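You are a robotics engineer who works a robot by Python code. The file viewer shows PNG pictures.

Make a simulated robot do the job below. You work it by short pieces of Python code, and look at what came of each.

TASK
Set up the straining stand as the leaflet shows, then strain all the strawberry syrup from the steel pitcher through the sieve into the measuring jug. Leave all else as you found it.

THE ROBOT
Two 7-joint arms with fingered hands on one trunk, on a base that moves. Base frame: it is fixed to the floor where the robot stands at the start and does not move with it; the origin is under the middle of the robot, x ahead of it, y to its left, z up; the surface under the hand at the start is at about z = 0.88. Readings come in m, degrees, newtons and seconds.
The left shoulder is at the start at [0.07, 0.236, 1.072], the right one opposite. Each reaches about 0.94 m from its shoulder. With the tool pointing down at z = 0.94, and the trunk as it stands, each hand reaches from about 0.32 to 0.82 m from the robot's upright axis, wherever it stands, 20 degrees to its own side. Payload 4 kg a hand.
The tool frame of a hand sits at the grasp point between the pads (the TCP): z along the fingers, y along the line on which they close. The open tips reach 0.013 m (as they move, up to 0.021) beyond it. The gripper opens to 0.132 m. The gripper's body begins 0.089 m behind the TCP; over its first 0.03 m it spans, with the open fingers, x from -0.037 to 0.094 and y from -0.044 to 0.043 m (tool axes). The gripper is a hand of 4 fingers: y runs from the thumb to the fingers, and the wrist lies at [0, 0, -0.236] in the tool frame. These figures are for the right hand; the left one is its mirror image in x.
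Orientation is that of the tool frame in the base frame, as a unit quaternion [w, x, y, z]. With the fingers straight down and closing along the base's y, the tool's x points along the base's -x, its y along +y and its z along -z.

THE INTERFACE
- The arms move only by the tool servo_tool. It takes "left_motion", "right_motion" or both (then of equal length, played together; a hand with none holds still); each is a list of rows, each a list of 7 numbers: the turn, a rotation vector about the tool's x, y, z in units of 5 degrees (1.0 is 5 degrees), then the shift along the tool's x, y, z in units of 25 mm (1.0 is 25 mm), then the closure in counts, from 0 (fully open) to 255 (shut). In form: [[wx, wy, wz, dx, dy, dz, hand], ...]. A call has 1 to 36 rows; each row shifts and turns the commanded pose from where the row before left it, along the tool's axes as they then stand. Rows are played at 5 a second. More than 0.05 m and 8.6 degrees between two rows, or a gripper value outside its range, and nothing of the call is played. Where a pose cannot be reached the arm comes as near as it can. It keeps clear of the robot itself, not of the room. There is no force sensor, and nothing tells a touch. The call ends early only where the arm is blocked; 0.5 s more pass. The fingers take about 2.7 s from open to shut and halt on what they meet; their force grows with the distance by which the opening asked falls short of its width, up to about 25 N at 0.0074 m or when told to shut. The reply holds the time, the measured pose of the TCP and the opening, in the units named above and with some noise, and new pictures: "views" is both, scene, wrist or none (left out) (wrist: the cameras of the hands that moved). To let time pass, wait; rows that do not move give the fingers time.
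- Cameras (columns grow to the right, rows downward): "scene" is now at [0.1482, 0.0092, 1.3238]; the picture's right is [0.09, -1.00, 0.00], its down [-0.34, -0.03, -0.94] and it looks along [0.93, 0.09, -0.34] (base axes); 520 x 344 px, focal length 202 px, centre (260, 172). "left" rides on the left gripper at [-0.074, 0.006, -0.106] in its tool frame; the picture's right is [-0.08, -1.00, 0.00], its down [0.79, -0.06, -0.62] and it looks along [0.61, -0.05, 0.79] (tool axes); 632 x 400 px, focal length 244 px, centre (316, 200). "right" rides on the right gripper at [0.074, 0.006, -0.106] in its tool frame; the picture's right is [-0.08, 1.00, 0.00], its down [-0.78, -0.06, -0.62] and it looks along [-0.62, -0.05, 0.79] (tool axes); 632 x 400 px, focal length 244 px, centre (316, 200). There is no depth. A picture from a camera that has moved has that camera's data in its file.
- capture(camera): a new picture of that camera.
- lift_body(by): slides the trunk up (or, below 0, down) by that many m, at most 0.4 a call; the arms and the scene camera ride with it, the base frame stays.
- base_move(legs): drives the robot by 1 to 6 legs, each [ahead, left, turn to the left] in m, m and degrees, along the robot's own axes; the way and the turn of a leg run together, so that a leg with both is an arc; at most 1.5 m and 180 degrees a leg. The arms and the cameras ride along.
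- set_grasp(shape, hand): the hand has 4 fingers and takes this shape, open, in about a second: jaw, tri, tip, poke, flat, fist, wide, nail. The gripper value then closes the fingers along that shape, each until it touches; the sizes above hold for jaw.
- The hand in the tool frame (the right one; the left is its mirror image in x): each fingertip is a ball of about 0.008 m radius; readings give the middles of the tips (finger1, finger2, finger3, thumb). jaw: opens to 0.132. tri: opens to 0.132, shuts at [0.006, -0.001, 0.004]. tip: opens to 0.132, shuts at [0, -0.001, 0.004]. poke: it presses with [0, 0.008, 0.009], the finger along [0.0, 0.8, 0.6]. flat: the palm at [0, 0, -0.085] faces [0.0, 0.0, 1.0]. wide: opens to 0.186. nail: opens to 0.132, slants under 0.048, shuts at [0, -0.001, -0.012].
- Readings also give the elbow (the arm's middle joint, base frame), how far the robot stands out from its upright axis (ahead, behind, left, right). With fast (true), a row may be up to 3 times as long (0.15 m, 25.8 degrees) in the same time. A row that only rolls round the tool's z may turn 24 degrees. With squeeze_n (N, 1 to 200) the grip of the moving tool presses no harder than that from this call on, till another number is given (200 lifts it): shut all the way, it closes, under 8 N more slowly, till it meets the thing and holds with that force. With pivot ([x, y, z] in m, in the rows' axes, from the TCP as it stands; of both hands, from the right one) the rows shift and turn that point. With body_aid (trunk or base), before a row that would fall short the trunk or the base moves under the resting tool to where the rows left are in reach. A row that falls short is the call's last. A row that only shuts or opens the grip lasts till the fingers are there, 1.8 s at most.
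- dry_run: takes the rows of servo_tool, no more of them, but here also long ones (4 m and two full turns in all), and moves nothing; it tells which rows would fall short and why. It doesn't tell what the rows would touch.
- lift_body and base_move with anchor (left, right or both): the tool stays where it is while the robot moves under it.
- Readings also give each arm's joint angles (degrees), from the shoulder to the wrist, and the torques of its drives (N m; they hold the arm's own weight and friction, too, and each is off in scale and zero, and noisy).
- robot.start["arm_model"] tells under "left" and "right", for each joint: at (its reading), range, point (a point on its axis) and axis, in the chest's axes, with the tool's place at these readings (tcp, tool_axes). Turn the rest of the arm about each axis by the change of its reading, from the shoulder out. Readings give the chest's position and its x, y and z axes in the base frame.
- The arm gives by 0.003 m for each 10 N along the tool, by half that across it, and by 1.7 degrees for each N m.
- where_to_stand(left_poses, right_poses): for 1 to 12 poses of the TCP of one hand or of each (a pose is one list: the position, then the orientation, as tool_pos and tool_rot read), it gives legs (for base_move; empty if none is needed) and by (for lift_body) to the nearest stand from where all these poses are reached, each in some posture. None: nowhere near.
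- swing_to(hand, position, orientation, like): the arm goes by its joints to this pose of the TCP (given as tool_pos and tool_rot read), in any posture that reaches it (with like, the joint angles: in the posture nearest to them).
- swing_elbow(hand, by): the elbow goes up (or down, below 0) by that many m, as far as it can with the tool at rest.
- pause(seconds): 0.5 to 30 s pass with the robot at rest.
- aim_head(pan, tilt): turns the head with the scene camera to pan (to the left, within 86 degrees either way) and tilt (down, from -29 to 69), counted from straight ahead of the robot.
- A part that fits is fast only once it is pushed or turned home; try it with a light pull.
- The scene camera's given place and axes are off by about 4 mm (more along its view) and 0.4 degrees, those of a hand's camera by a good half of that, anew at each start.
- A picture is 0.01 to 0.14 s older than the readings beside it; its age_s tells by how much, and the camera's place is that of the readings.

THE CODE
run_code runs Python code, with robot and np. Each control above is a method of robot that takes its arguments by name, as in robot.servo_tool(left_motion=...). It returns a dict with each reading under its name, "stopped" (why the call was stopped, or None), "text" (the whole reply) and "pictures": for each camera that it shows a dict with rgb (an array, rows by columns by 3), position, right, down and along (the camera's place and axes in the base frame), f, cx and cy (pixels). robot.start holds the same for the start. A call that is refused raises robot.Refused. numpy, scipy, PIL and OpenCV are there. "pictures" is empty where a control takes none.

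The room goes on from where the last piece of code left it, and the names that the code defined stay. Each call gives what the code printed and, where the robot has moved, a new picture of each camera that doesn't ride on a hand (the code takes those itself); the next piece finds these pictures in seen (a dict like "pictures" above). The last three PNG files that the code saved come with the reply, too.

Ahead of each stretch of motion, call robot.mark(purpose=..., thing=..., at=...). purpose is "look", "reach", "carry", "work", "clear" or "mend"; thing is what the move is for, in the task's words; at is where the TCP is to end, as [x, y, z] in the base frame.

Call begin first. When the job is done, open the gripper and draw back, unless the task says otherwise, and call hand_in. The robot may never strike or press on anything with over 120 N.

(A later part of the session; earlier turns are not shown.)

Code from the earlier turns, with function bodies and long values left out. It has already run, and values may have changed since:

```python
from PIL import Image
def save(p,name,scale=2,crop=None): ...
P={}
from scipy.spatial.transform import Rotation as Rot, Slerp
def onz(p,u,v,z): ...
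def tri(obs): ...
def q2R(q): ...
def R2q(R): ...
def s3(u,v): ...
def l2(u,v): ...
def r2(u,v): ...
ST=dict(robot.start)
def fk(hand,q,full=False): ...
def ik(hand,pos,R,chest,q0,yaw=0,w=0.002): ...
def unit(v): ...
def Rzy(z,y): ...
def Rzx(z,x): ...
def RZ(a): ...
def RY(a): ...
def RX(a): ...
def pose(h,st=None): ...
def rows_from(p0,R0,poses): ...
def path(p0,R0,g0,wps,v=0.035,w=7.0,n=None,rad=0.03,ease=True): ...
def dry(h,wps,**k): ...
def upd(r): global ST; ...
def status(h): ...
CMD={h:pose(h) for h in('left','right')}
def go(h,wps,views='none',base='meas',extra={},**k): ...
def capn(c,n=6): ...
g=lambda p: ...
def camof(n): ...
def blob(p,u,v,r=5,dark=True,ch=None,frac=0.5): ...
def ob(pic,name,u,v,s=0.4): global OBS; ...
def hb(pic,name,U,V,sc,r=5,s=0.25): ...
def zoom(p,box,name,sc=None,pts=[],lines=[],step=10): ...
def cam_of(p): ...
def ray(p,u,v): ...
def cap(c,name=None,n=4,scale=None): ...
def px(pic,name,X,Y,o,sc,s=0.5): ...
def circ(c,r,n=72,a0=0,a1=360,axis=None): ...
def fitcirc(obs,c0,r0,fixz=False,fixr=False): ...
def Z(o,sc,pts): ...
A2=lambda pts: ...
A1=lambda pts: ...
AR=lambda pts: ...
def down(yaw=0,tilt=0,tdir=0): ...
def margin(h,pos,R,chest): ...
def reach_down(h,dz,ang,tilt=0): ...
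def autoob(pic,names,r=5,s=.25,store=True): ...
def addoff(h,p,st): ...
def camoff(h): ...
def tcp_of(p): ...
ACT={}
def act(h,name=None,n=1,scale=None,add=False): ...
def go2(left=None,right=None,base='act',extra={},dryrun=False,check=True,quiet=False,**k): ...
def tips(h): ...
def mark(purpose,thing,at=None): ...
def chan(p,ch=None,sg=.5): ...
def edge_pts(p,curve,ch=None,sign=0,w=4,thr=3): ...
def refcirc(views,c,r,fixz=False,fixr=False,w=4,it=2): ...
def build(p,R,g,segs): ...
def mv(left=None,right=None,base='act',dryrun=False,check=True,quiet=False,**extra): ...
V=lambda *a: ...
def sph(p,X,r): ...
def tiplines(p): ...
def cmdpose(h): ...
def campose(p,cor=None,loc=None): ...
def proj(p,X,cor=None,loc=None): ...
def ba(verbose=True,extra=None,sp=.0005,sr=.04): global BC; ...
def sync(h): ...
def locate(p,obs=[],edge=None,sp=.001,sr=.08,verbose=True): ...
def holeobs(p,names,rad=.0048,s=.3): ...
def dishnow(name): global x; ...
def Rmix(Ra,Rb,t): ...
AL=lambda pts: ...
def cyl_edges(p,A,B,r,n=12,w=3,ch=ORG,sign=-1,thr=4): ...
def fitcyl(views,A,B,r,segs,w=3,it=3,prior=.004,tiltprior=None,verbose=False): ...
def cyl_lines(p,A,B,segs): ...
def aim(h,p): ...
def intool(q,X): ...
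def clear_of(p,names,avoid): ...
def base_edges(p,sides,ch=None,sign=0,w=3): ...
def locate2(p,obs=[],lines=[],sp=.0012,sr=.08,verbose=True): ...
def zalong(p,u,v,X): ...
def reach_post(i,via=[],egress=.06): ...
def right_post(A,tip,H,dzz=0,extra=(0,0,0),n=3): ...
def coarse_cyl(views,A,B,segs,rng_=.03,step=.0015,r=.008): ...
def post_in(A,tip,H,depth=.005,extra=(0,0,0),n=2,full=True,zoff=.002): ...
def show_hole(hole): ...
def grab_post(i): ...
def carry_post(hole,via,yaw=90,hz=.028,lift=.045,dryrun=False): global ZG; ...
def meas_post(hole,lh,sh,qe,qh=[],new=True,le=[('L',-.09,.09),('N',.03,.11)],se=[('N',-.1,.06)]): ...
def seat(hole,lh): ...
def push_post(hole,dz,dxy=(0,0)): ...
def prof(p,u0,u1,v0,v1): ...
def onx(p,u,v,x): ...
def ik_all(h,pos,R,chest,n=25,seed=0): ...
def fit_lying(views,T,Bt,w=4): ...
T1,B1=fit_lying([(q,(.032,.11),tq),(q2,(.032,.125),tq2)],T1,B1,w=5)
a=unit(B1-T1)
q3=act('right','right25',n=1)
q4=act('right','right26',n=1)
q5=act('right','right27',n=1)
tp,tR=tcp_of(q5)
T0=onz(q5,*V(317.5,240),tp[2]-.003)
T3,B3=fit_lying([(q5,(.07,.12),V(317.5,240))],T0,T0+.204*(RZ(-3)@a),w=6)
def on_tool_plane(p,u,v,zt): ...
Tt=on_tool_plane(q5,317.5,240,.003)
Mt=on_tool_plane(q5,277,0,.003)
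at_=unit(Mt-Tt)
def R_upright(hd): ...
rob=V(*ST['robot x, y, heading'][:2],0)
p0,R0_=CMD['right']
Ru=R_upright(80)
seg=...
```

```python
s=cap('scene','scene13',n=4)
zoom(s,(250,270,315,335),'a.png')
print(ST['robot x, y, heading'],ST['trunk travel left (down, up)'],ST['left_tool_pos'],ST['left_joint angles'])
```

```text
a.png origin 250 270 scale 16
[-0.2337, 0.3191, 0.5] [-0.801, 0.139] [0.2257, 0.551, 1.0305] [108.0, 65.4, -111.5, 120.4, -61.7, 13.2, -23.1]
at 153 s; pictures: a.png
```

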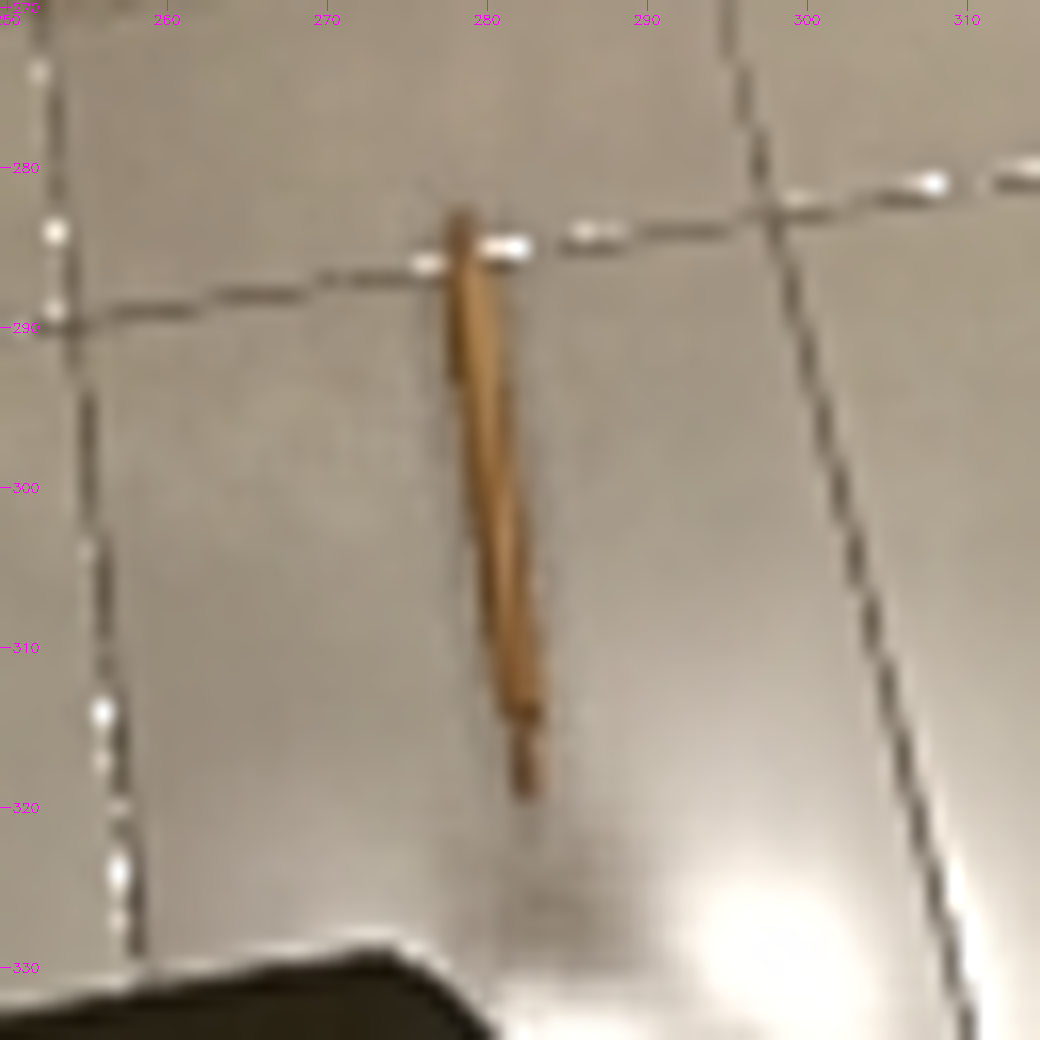

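```python
Tf=onz(s,*Z((250,270),16,[(524,801)])[0],.0085);Bf=onz(s,*Z((250,270),16,[(459,209)])[0],.0085);print(Tf,Bf,np.linalg.norm(Tf-Bf))
af=unit(Bf-Tf);Gf=Tf+af*.113;hdg=np.degrees(np.arctan2(af[1],af[0]));print(Gf,hdg)
ch=np.array(ST['chest position'])
for by_ in(0,-.15):
  for zs in(.70,):
    for h,yaw in(('left',hdg),('left',hdg+180),('right',hdg),('right',hdg+180)):
        for m,qq,el in ik_all(h,Gf+[0,0,.005],down(yaw),V(ch[0],ch[1]+by_,zs),14)[:2]: print(by_,zs,h,round(yaw),round(m),qq.round(),el.round(2))
```

```text
[0.0868 0.143  0.0085] [0.2928 0.1267 0.0085] 0.20667323955608258
[0.1994 0.1341 0.0085] -4.514337533372128
0 0.7 right -5 29 [  1.   6. -10.  78. -26. -77. -51.] [-0.13  0.05  0.35]
0 0.7 right -5 25 [ 34.  29. -69.  72. -59. -39.  26.] [ 0.02 -0.06  0.44]
0 0.7 right 175 33 [  51.   29. -101.   74.  -51.  -23. -136.] [ 0.08 -0.06  0.5 ]
0 0.7 right 175 27 [  42.   30.  -85.   73.  -55.  -31. -145.] [ 0.05 -0.07  0.47]
-0.15 0.7 left -5 21 [  47.   -2.  -93.   48.  -58.  -30. -142.] [0.09 0.36 0.46]
-0.15 0.7 left -5 20 [  50.   -3. -100.   49.  -57.  -24. -136.] [0.09 0.35 0.47]
-0.15 0.7 left 175 22 [ 31.  -1. -60.  50. -53. -56.  10.] [0.03 0.37 0.41]
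-0.15 0.7 left 175 22 [ 31.  -1. -60.  51. -53. -57.   9.] [0.03 0.37 0.41]
-0.15 0.7 right -5 27 [ 27.   8. -54.  61. -57. -58.  17.] [ 0.01 -0.09  0.4 ]
-0.15 0.7 right -5 25 [ 32.   9. -64.  60. -59. -51.  26.] [ 0.03 -0.1   0.41]
-0.15 0.7 right 175 28 [  50.    9.  -99.   61.  -56.  -26. -128.] [ 0.1  -0.09  0.47]
-0.15 0.7 right 175 26 [  45.   10.  -90.   60.  -58.  -33. -135.] [ 0.08 -0.09  0.46]
at 153 s; pictures: none, as the robot has not moved
```

```python
mark('mend','long post',Gf)
r=upd(robot.base_move(legs=[[-.002,-.195,0]]));print(ST['robot x, y, heading'],[l for l in r['text'].split('\n') if 'cut' in l or 'bump' in l])
r=upd(robot.lift_body(by=-.32));r=upd(robot.lift_body(by=-.31));print(ST['chest position'],ST['left_tool_pos'],ST['right_tool_pos'])
for h in('left','right'):
    act(h);CMD[h]=ACT[h];sync(h)
s=cap('scene','scene14',n=3)
zoom(s,(160,170,360,344),'a.png',pts=[proj(s,Tf),proj(s,Bf)])
p0,R0_=CMD['left'];Rf=down(hdg)
seg=[([(V(.20,.22,.26),Rmix(R0_,Rf,.6),90),(Gf+[0,0,.075],Rf,165)],dict(v=.036,w=7.5,rad=.06))]
mv(left=seg+[([(Gf+[0,0,.004],)],dict(v=.03))],base='cmd',dryrun=True)
```

```text
[-0.2395, 0.1302, -0.1] []
[-0.2347, 0.1264, 0.6886] [0.2282, 0.3533, 0.3997] [0.1478, 0.0015, 0.4898]
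a.png origin 160 170 scale 6
DRY 20 rows: every row is in reach
left fingertips at the last pose, as now bent (base frame): [[0.229, 0.206, 0.007], [0.206, 0.208, 0.007], [0.183, 0.21, 0.007], [0.194, 0.059, 0.009]]
at 164 s; pictures: scene, a.png
```

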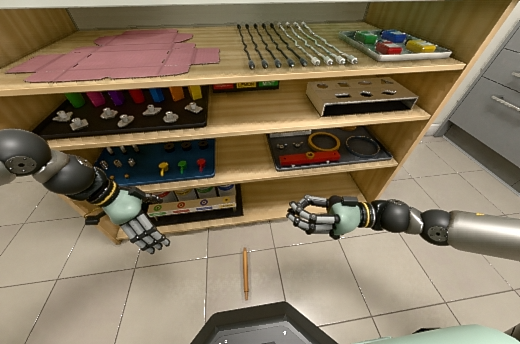

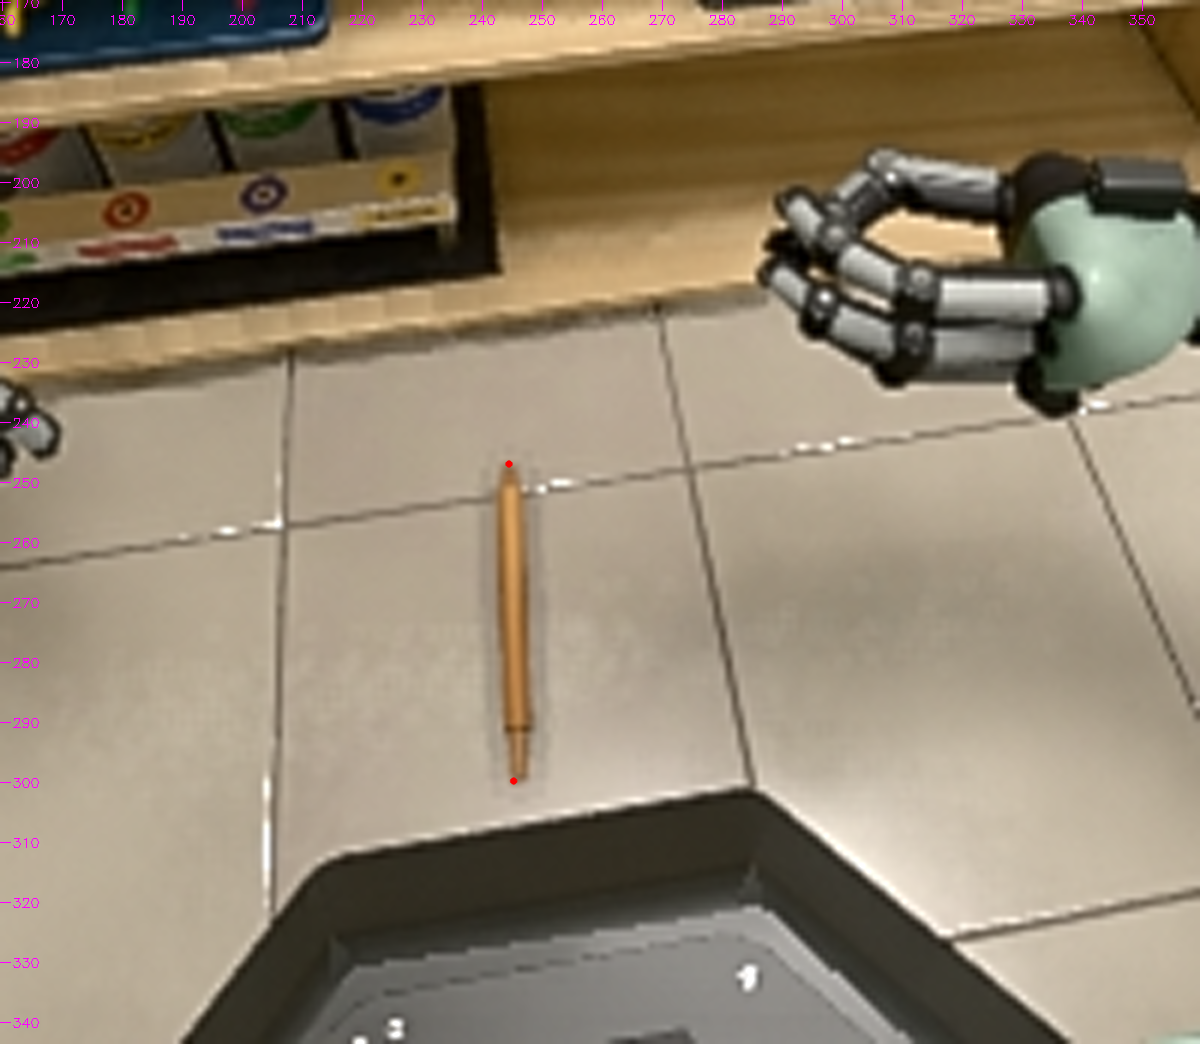

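```python
mv(left=seg+[165],right=[([(CMD['right'][0]+[.02,-.06,-.06],Rzx([0,1,0],[0,0,-1]),160)],dict(n=16))],base='cmd');tips('left')
p=act('left','left12',n=3);s=cap('scene','scene15',n=3)
zoom(p,(200,0,440,300),'a.png',pts=[proj(p,Tf),proj(p,Bf)]);
```

```text
left 17 rows t=168.4 at [0.1978 0.1331 0.0826] err [-1.6 -0.9 -0.9] mm [0.2  0.08 0.08] open 0.0476
   q [74.1, 2.4, -125.8, 78.7, -51.6, -9.2, -105.9] tq [18.39, -2.32, 6.78, 0.49, 0.08, -0.04, 0.21] elbow [0.1633, 0.3495, 0.5746]
right 17 rows t=168.4 at [ 0.1677 -0.0599  0.4329] err [-0.1 -1.4  1.9] mm [-0.07 -0.02 -0.08] open 0.0478
   q [79.1, 77.8, -122.2, 109.1, 12.4, 59.9, -31.8] tq [11.61, 1.91, 8.14, 2.72, 1.02, 0.52, 0.14] elbow [-0.0739, -0.4444, 0.6529]
left jaw open 0.0476 [[-0.0233, 0.031, 0.0047], [0.0003, 0.0322, 0.0062], [0.0229, 0.0318, 0.004], [0.0002, -0.0329, 0.004]]
a.png origin 200 0 scale 3
at 168 s; pictures: scene, a.png
```

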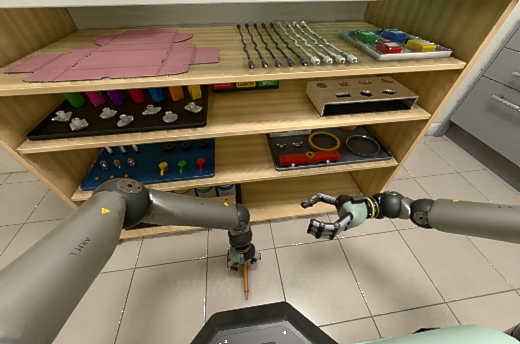

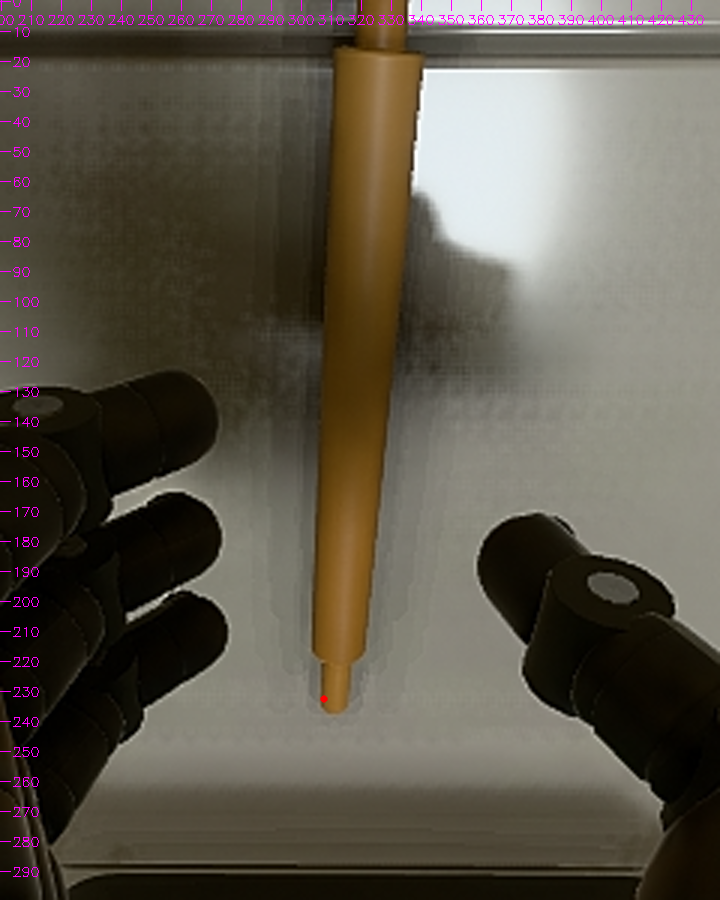

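```python
sb=Z((200,0),3,[(378,51)])[0];st_=Z((200,0),3,[(338,652)])[0];tt=Z((200,0),3,[(334,707)])[0]
for z in(.0065,.0085,.0105): print(z,np.linalg.norm(onz(p,*sb,z)-onz(p,*st_,z)),np.linalg.norm(onz(p,*sb,z)-onz(p,*tt,z)))
T0=onz(p,*tt,.0085);B0=onz(p,*sb,.0085)
T1,B1=fit_lying([(p,(.032,.18),tt)],T0,T0+unit(B0-T0)*.204)
print(tri([(p,*tt),(P['scene14'],*Z((160,170),6,[(518,779)])[0])]),tri([(p,*st_),(P['scene14'],*Z((160,170),6,[(517,727)])[0])]))
a=unit(B1-T1)
zoom(p,(280,0,370,250),'a.png',lines=[proj(p,circ(T1+a*s_,r_,30,axis=a)) for s_,r_ in((0,.004),(.0283,.0085),(.1863,.0085))]);
```

```text
0.0065 0.16269380881926943 0.1894534146014172
0.0085 0.16091965839890465 0.18738745488485523
0.0105 0.15914550797853996 0.18532149516829333
T [0.0867 0.1392 0.0125] heading -3.3820140935501195 slope 0.00033642210654594455 sd [2.5183 0.2562 2.1673] cost 0.6369768027545772
(array([0.0863, 0.1395, 0.0122]), [array([-0.3,  0. ]), array([ 0.1, -0. ])]) (array([0.1148, 0.1375, 0.015 ]), [array([ 0., -0.]), array([-0.,  0.])])
a.png origin 280 0 scale 4
at 168 s; pictures: a.png
```

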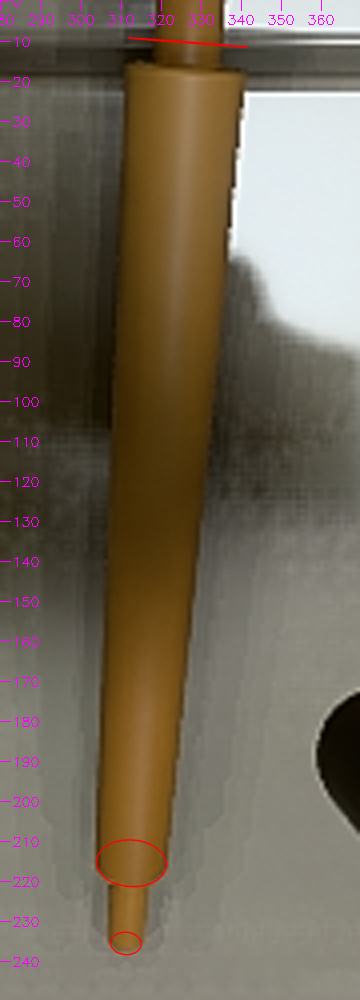

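```python
T1=onz(p,*tt,.0105);a=unit(onz(p,*sb,.0105)-T1);Gf=T1+a*.112;hdg=np.degrees(np.arctan2(a[1],a[0]))
Rf=down(hdg)@RX(-2)
e=ACT['left'][0]-CMD['left'][0]
t=V(Gf[0],Gf[1],.0135)-e*V(.6,.6,0)
mv(left=[([(t+[0,0,.008],Rf,190)],dict(n=3)),([(t,)],dict(n=2)),190],base='cmd');tips('left')
p1=act('left','left13',n=1);print(intool(p1,Gf))
mv(left=[255,255,255],base='cmd',squeeze_n=9);tips('left')
p2=act('left','left14',n=1)
Image.fromarray(np.hstack([zoom(q_,(220,0,420,330),None,3,lines=tiplines(q_)) for q_ in(p1,p2)])).save('a.png')
```

```text
left 6 rows t=170.1 at [0.1969 0.1353 0.0133] err [-0.5  1.9 -0.2] mm [-0.05  0.18  0.07] open 0.0331
   q [63.3, -1.4, -124.6, 62.7, -50.5, -10.7, -114.0] tq [17.39, -3.49, 5.85, 0.24, 0.37, -0.31, 0.26] elbow [0.1352, 0.3262, 0.5154]
left jaw open 0.0331 [[-0.023, 0.0258, 0.0046], [-0.0001, 0.0251, 0.0063], [0.0229, 0.0252, 0.0046], [-0.0005, -0.0244, 0.0032]]
[ 0.0004 -0.0026  0.0027]
left 3 rows t=171.8 at [0.1994 0.1319 0.0145] err [ 2.1 -1.4  1. ] mm [-0.4   0.1  -0.04] open 0.01
   q [63.4, -1.4, -124.4, 62.8, -50.4, -10.6, -114.0] tq [16.26, -2.37, 3.85, -0.29, -0.93, -0.34, 0.23] elbow [0.1352, 0.3262, 0.5154]
left jaw open 0.01 [[-0.0231, 0.0131, 0.0043], [0.0001, 0.0113, 0.0067], [0.0227, 0.0122, 0.0065], [0.0003, -0.0195, 0.0035]]
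at 172 s; pictures: scene, a.png
```

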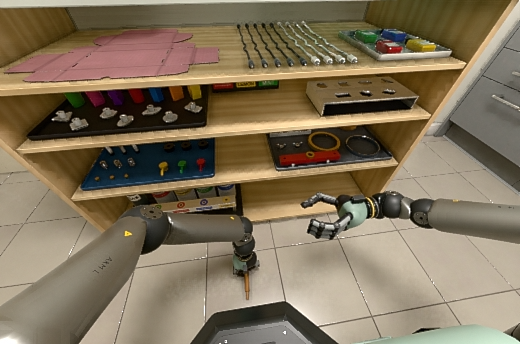

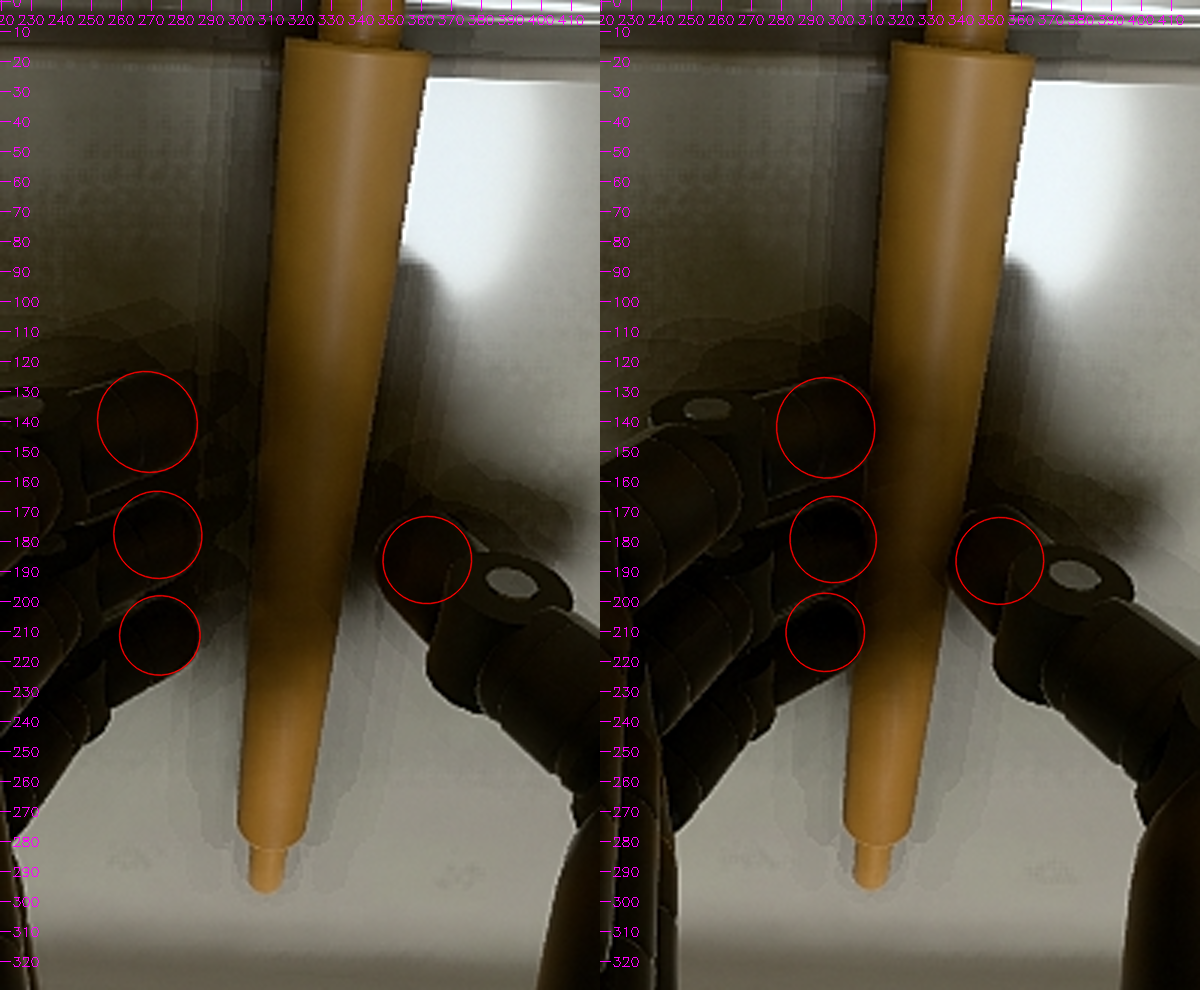

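```python
p0,R0_=CMD['left']
Rh=down(90)@RX(-2)
seg=[([(p0+[0,0,.02],)],dict(n=2,ease=False)),([(V(.19,.125,.15),Rmix(R0_,Rh,.25)),(V(.168,.10,.43),Rh)],dict(v=.036,rad=.05)),255]
mv(left=seg,base='cmd');tips('left')
p3=act('left','left15',n=2);q=act('right','right29',n=2);s=cap('scene','scene16',n=2)
Image.fromarray(np.hstack([zoom(q_,(220,0,420,330),None,3,lines=tiplines(q_)) for q_ in(p3,q)])).save('a.png')
zoom(s,(200,150,350,270),'b.png');
```

```text
left 18 rows t=175.7 at [0.1676 0.0989 0.4309] err [-0.4 -1.1  0.9] mm [ 0.24 -0.05  0.06] open 0.01
   q [115.1, 7.2, -106.1, 111.2, -68.7, 20.4, 14.2] tq [17.18, 1.2, 8.29, -2.76, -0.1, -0.04, 0.24] elbow [0.1539, 0.3751, 0.828]
left jaw open 0.01 [[-0.0231, 0.0131, 0.0043], [0.0001, 0.0113, 0.0067], [0.0236, 0.0118, 0.0051], [0.0003, -0.0195, 0.0035]]
b.png origin 200 150 scale 9
at 176 s; pictures: scene, a.png, b.png
```

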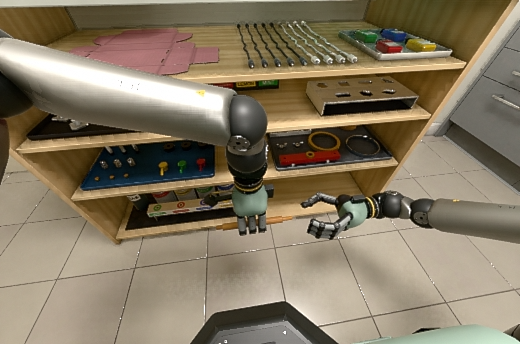

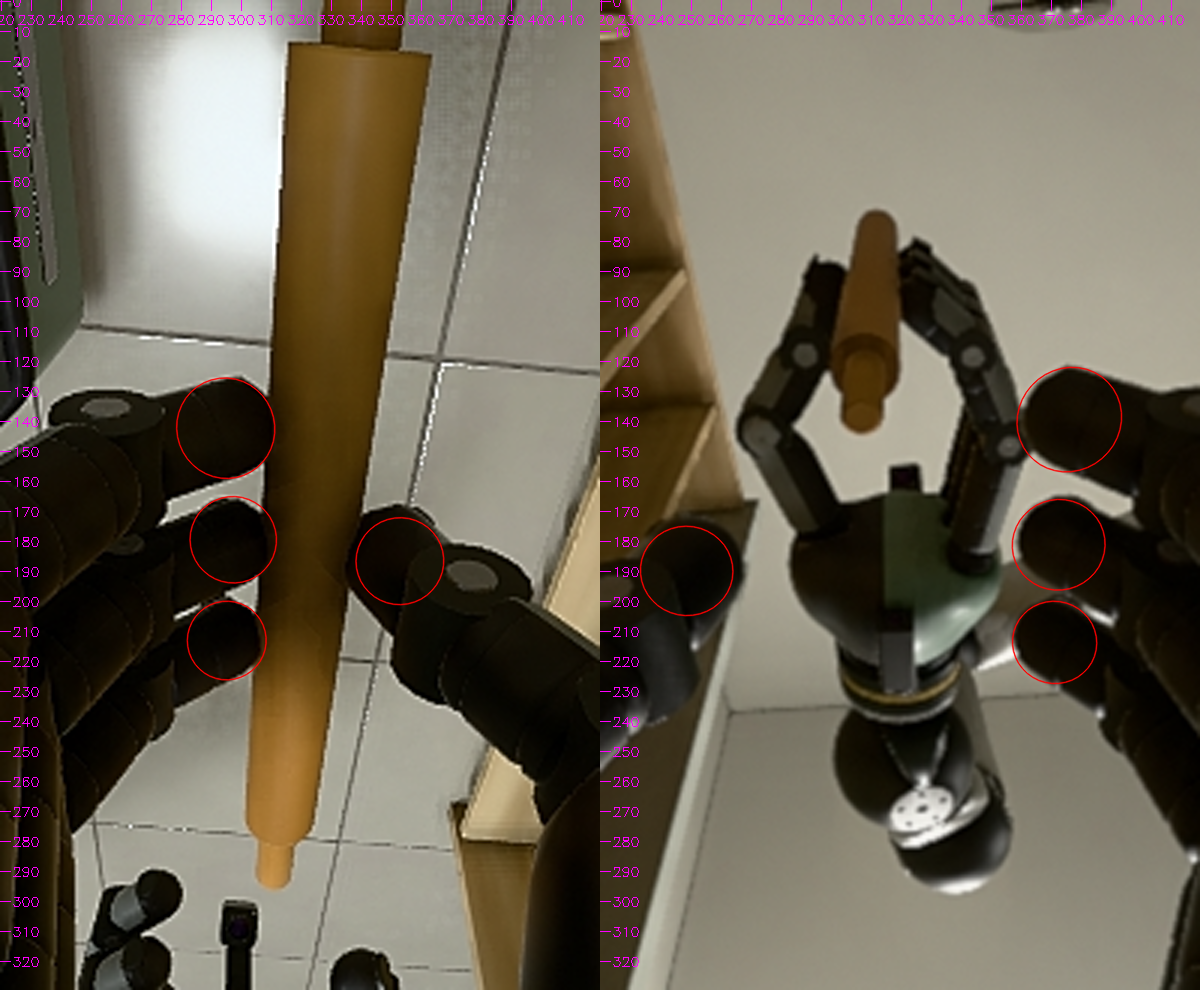

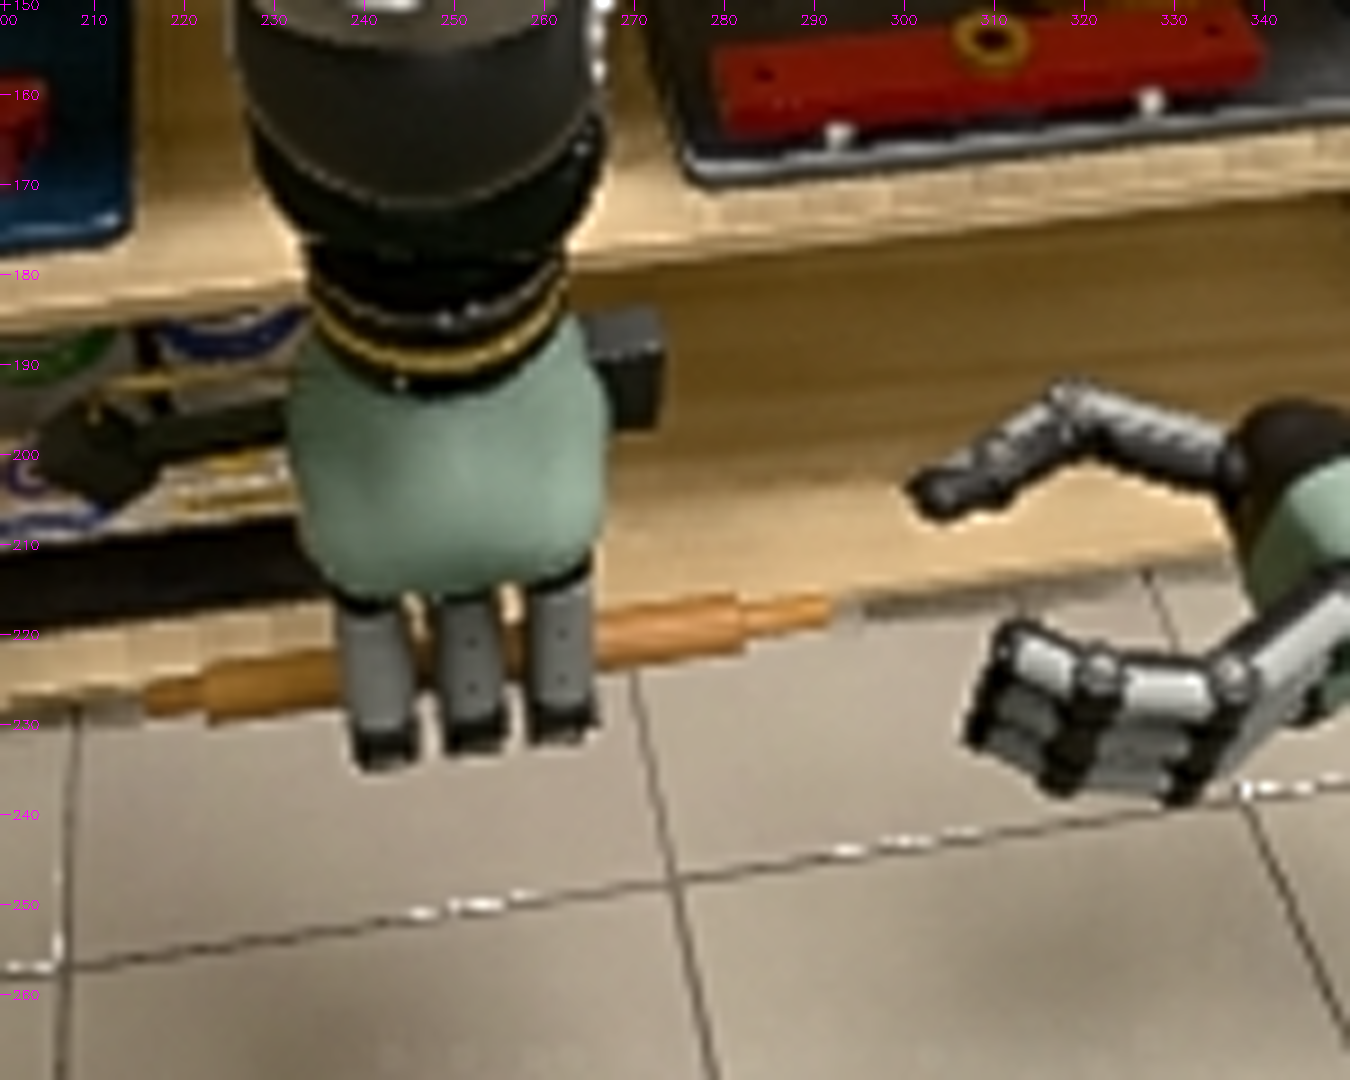

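```python
Tq=Z((220,0),3,[(861-600,413)])[0];Tp=Z((220,0),3,[(273,882)])[0]
X,res=tri([(q,*Tq),(p3,*Tp),(s,*Z((200,150),9,[(831,609)])[0])]);print('tip',X,res)
Xb,res=tri([(p3,*Z((220,0),3,[(359,48)])[0]),(s,*Z((200,150),9,[(207,692)])[0]),(q,*Z((220,0),3,[(876-600,228)])[0])]);print('lower shoulder',Xb,res,np.linalg.norm(Xb-X))
a=unit(Xb-X);print(a)
o,d=ray(q,*Tq);Xq=o+d*((X-o)@d);print('tip on right ray',Xq)
Rt=Rzy(a,[0,0,-1])
G=Xq+a*.036
p0,R0_=CMD['right']
seg=[([(aim('right',G-a*.045),Rt,175)],dict(w=13)),175]
mv(right=[([(aim('right',G-a*.045),Rt,175)],dict(w=7.5)),([(aim('right',G),)],dict(n=3))],base='cmd',dryrun=True)
```

```text
tip [ 0.1708 -0.0137  0.4244] [array([0. , 0.7]), array([-0.3, -0.9]), array([ 0. , -0.1])]
lower shoulder [0.1697 0.1724 0.4245] [array([0.8, 2.2]), array([-0.2,  0.2]), array([0.1, 0.1])] 0.18607815735774688
[-0.006   1.      0.0003]
tip on right ray [ 0.1708 -0.0135  0.4241]
DRY 17 rows: every row is in reach
right fingertips at the last pose, as now bent (base frame): [[0.193, 0.029, 0.39], [0.17, 0.029, 0.39], [0.147, 0.029, 0.39], [0.17, 0.028, 0.456]]
at 176 s; pictures: scene
```

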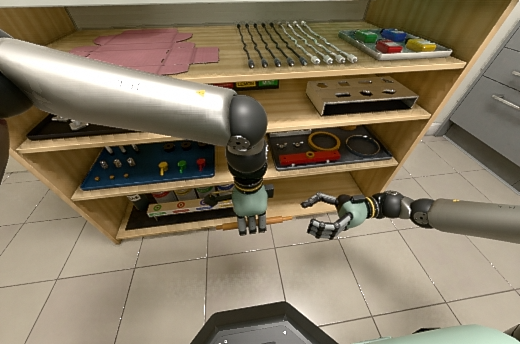

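```python
mv(right=[([(aim('right',G-a*.04),Rt,178)],dict(w=7.5)),178],base='cmd')
q2=act('right','right30',n=2);p4=act('left','left16',n=2)
sgm=((0,.0047),(.0283,.0085),(.07,.0085))
Image.fromarray(np.hstack([zoom(q2,(220,30,420,300),None,4,lines=tiplines(q2)+[proj(q2,circ(Xq+a*s_,r_,30,axis=a)) for s_,r_ in sgm]),zoom(p4,(220,100,420,370),None,4,lines=[proj(p4,circ(Xq+a*s_,r_,30,axis=a)) for s_,r_ in sgm])])).save('a.png')
print(intool(q2,G));tips('left')
```

```text
right 15 rows t=178.7 at [ 0.1709 -0.0172  0.4224] err [-0.1 -1.   0.4] mm [ 0.25 -0.01 -0.02] open 0.0402
   q [79.8, 72.2, -125.3, 110.7, 17.0, 53.8, -120.6] tq [12.22, 1.6, 8.24, 2.73, 1.19, 0.57, 0.07] elbow [-0.0449, -0.4329, 0.6456]
[-0.0001 -0.0015  0.0396]
left jaw open 0.01 [[-0.0231, 0.0131, 0.0043], [0.0001, 0.0113, 0.0067], [0.0236, 0.0118, 0.0051], [0.0003, -0.0195, 0.0035]]
at 179 s; pictures: scene, a.png
```

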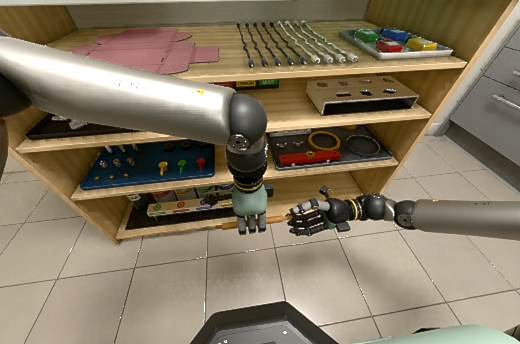

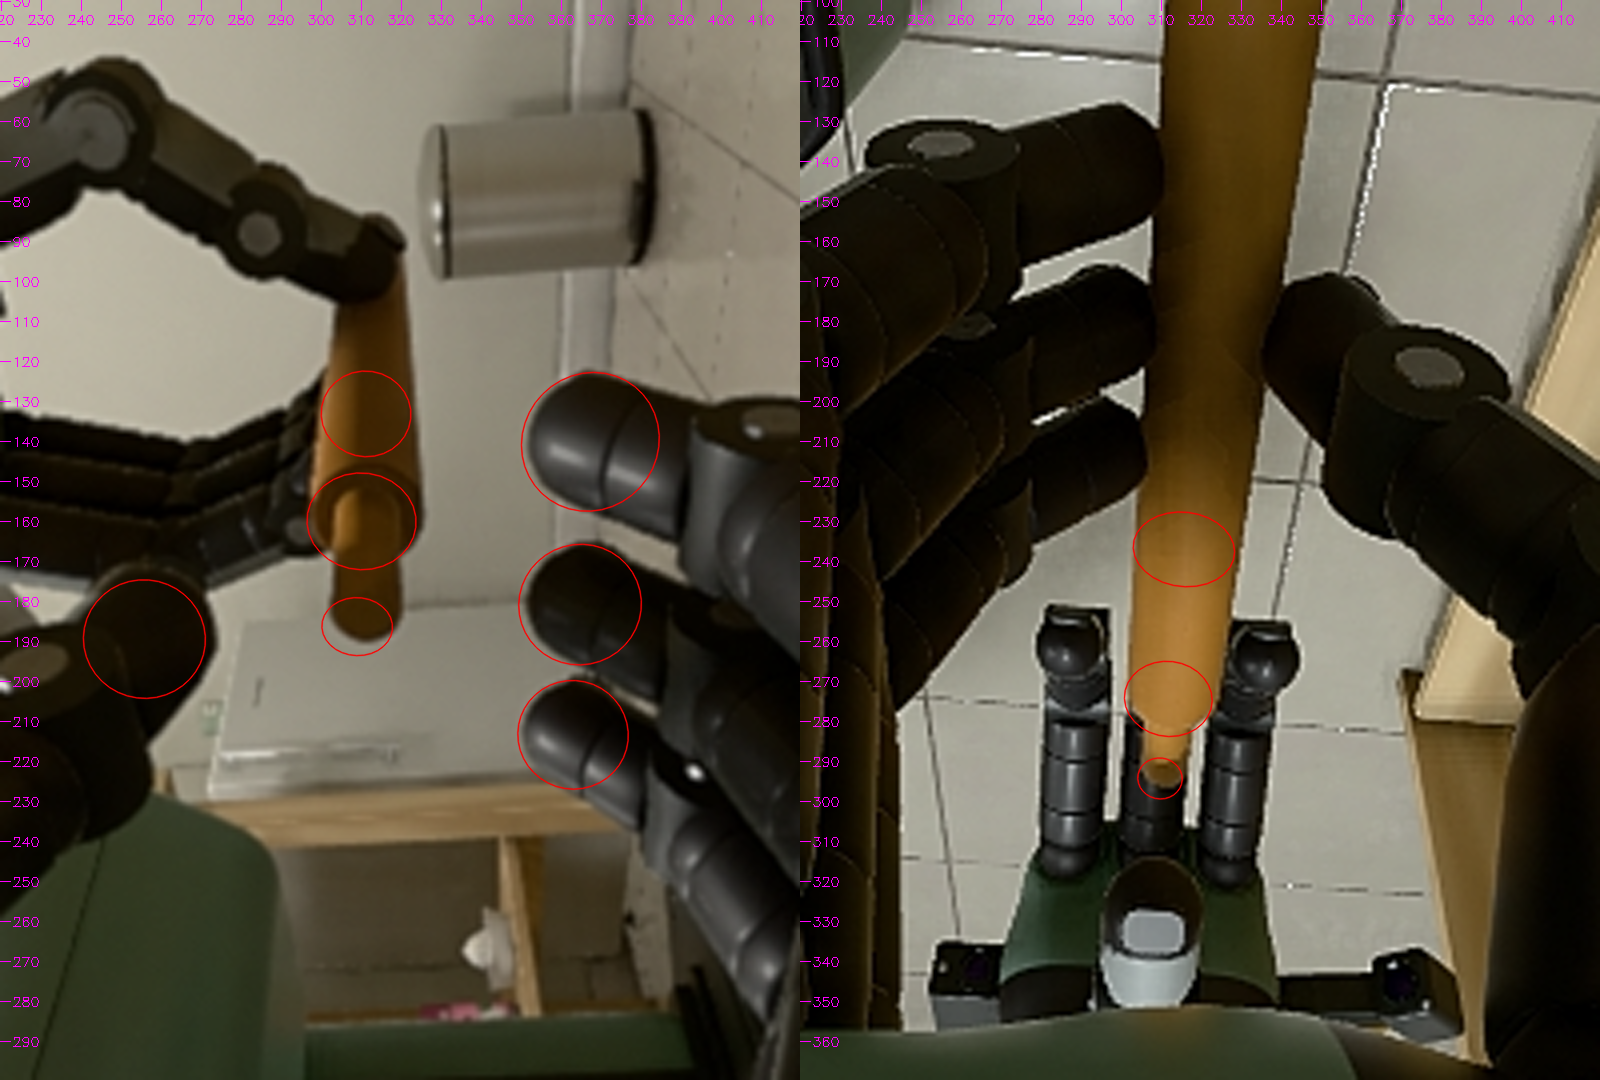

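```python
import inspect
q=act('right','rq',n=2); p=act('left','lp',n=2); s=cap('scene','sc',n=2)
Image.fromarray(np.hstack([q['rgb'],p['rgb']]).astype(np.uint8)).save('a.png')
save(s,'b.png',2)
print(ST['text'])
```

```text
taken
at 179 s; pictures: a.png, b.png
```

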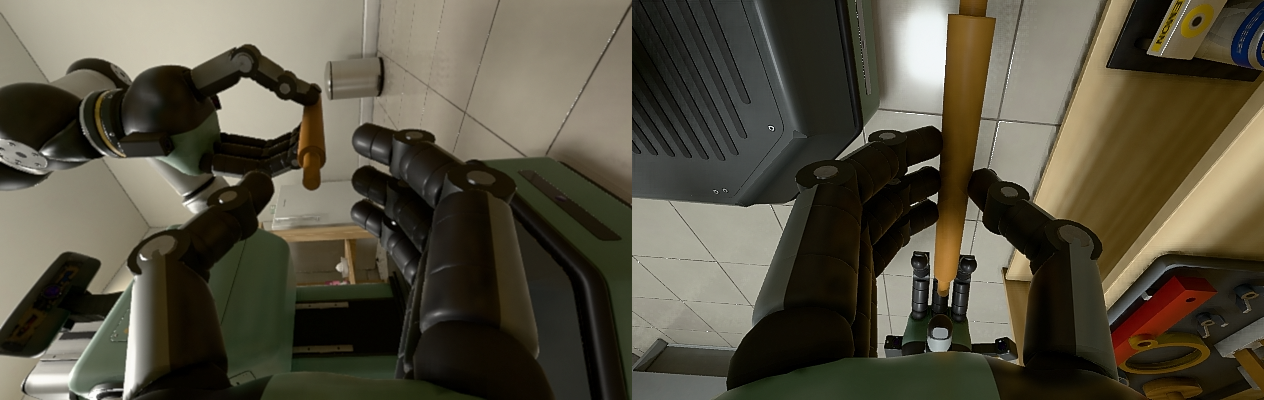

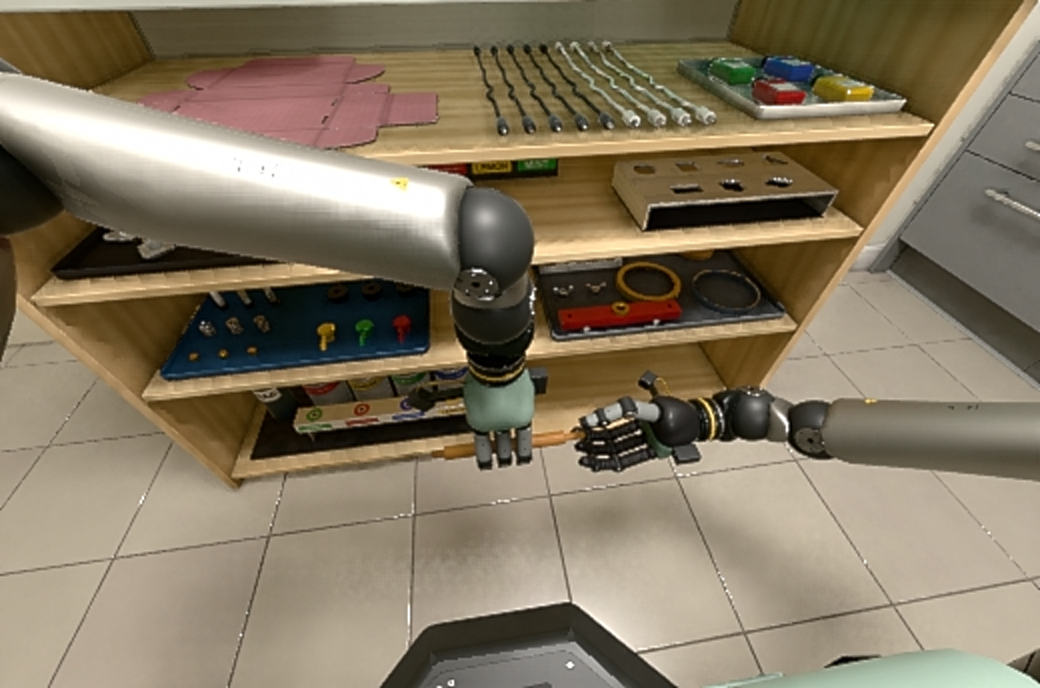

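```python
print(Xq,a,G,ACT['right'][0],CMD['right'][0])
mark('mend','long post',G)
p0=CMD['right'][0]
mv(right=[([(p0+a*0.04,None,200)],dict(n=4))],base='cmd')
q=act('right','rq',n=2); p=act('left','lp',n=2)
print('post tip in right tool',intool(q,Xq))
im=zoom(q,(200,60,440,280),None,4); im2=zoom(p,(230,130,400,350),None,4)
Image.fromarray(np.hstack([im,im2])).save('a.png'); tips('right')
```

```text
[ 0.1708 -0.0135  0.4241] [-0.006   1.      0.0003] [0.1706 0.0225 0.4241] [ 0.1709 -0.0172  0.4224] [ 0.171  -0.0162  0.422 ]
right 4 rows t=180.0 at [0.1691 0.0235 0.4217] err [-1.6 -0.3 -0.3] mm [ 0.22  0.2  -0.  ] open 0.0296
   q [78.0, 68.4, -124.0, 113.3, 17.4, 47.6, -121.1] tq [13.64, 2.0, 7.89, 4.1, 1.12, 0.48, 0.05] elbow [-0.0222, -0.4237, 0.6345]
post tip in right tool [ 0.0015 -0.0025 -0.0371]
right jaw open 0.0296 [[0.0227, 0.023, 0.0051], [-0.0004, 0.0231, 0.005], [-0.022, 0.0226, 0.0052], [0.0007, -0.0217, 0.0022]]
at 180 s; pictures: scene, a.png
```

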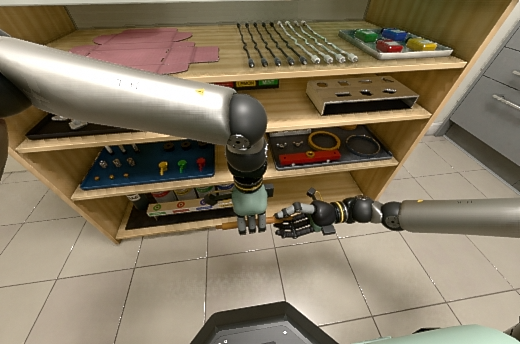

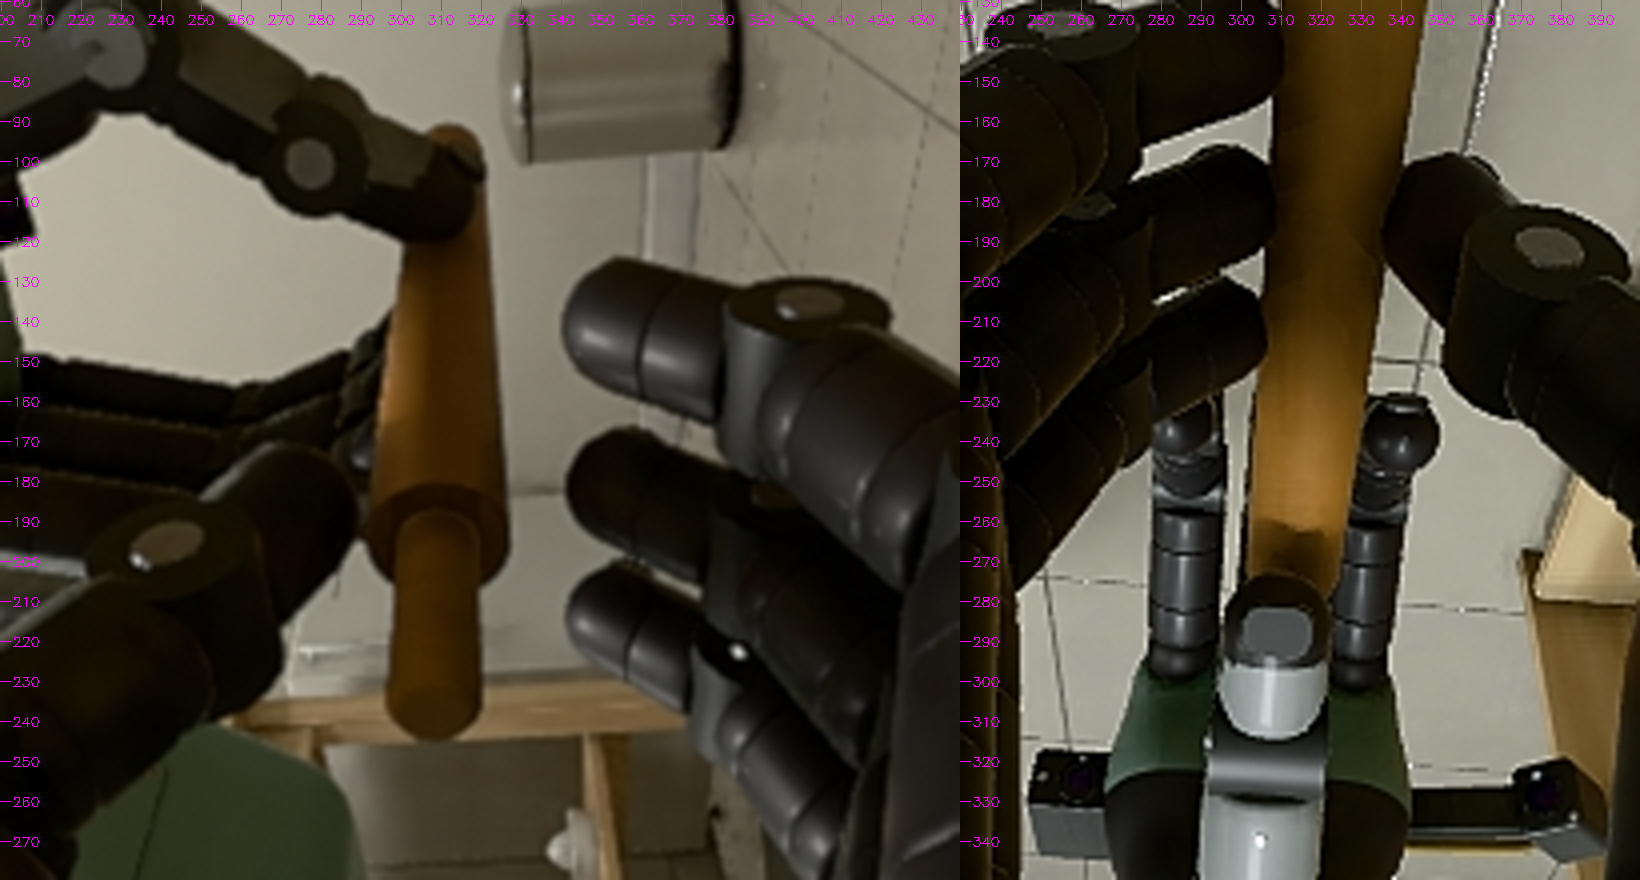

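```python
p0=CMD['right'][0]
mv(right=[([(p0+[0.0003,0,.002],None,215)],dict(n=1)),255],base='cmd',squeeze_n=11)
q=act('right','rq',n=2); p=act('left','lp',n=2)
im=zoom(q,(200,60,440,280),None,4); im2=zoom(p,(230,130,400,350),None,4)
Image.fromarray(np.hstack([im,im2])).save('a.png'); tips('right'); tips('left')
```

```text
right 2 rows t=181.5 at [0.17   0.023  0.4238] err [-1.1 -0.8 -0.3] mm [ 0.16  0.07 -0.06] open 0.006
   q [78.3, 68.6, -123.9, 113.4, 17.2, 47.6, -120.9] tq [13.12, 1.55, 8.03, 3.76, 1.23, 0.54, 0.06] elbow [-0.0259, -0.4233, 0.6362]
right jaw open 0.006 [[0.0231, 0.0048, 0.006], [0.0004, 0.017, 0.0059], [-0.0227, 0.0085, 0.0039], [-0.0004, -0.0157, 0.004]]
left jaw open 0.0099 [[-0.0231, 0.0131, 0.0043], [0.0001, 0.0113, 0.0067], [0.023, 0.0118, 0.0064], [0.0003, -0.0195, 0.0035]]
at 181 s; pictures: scene, a.png
```

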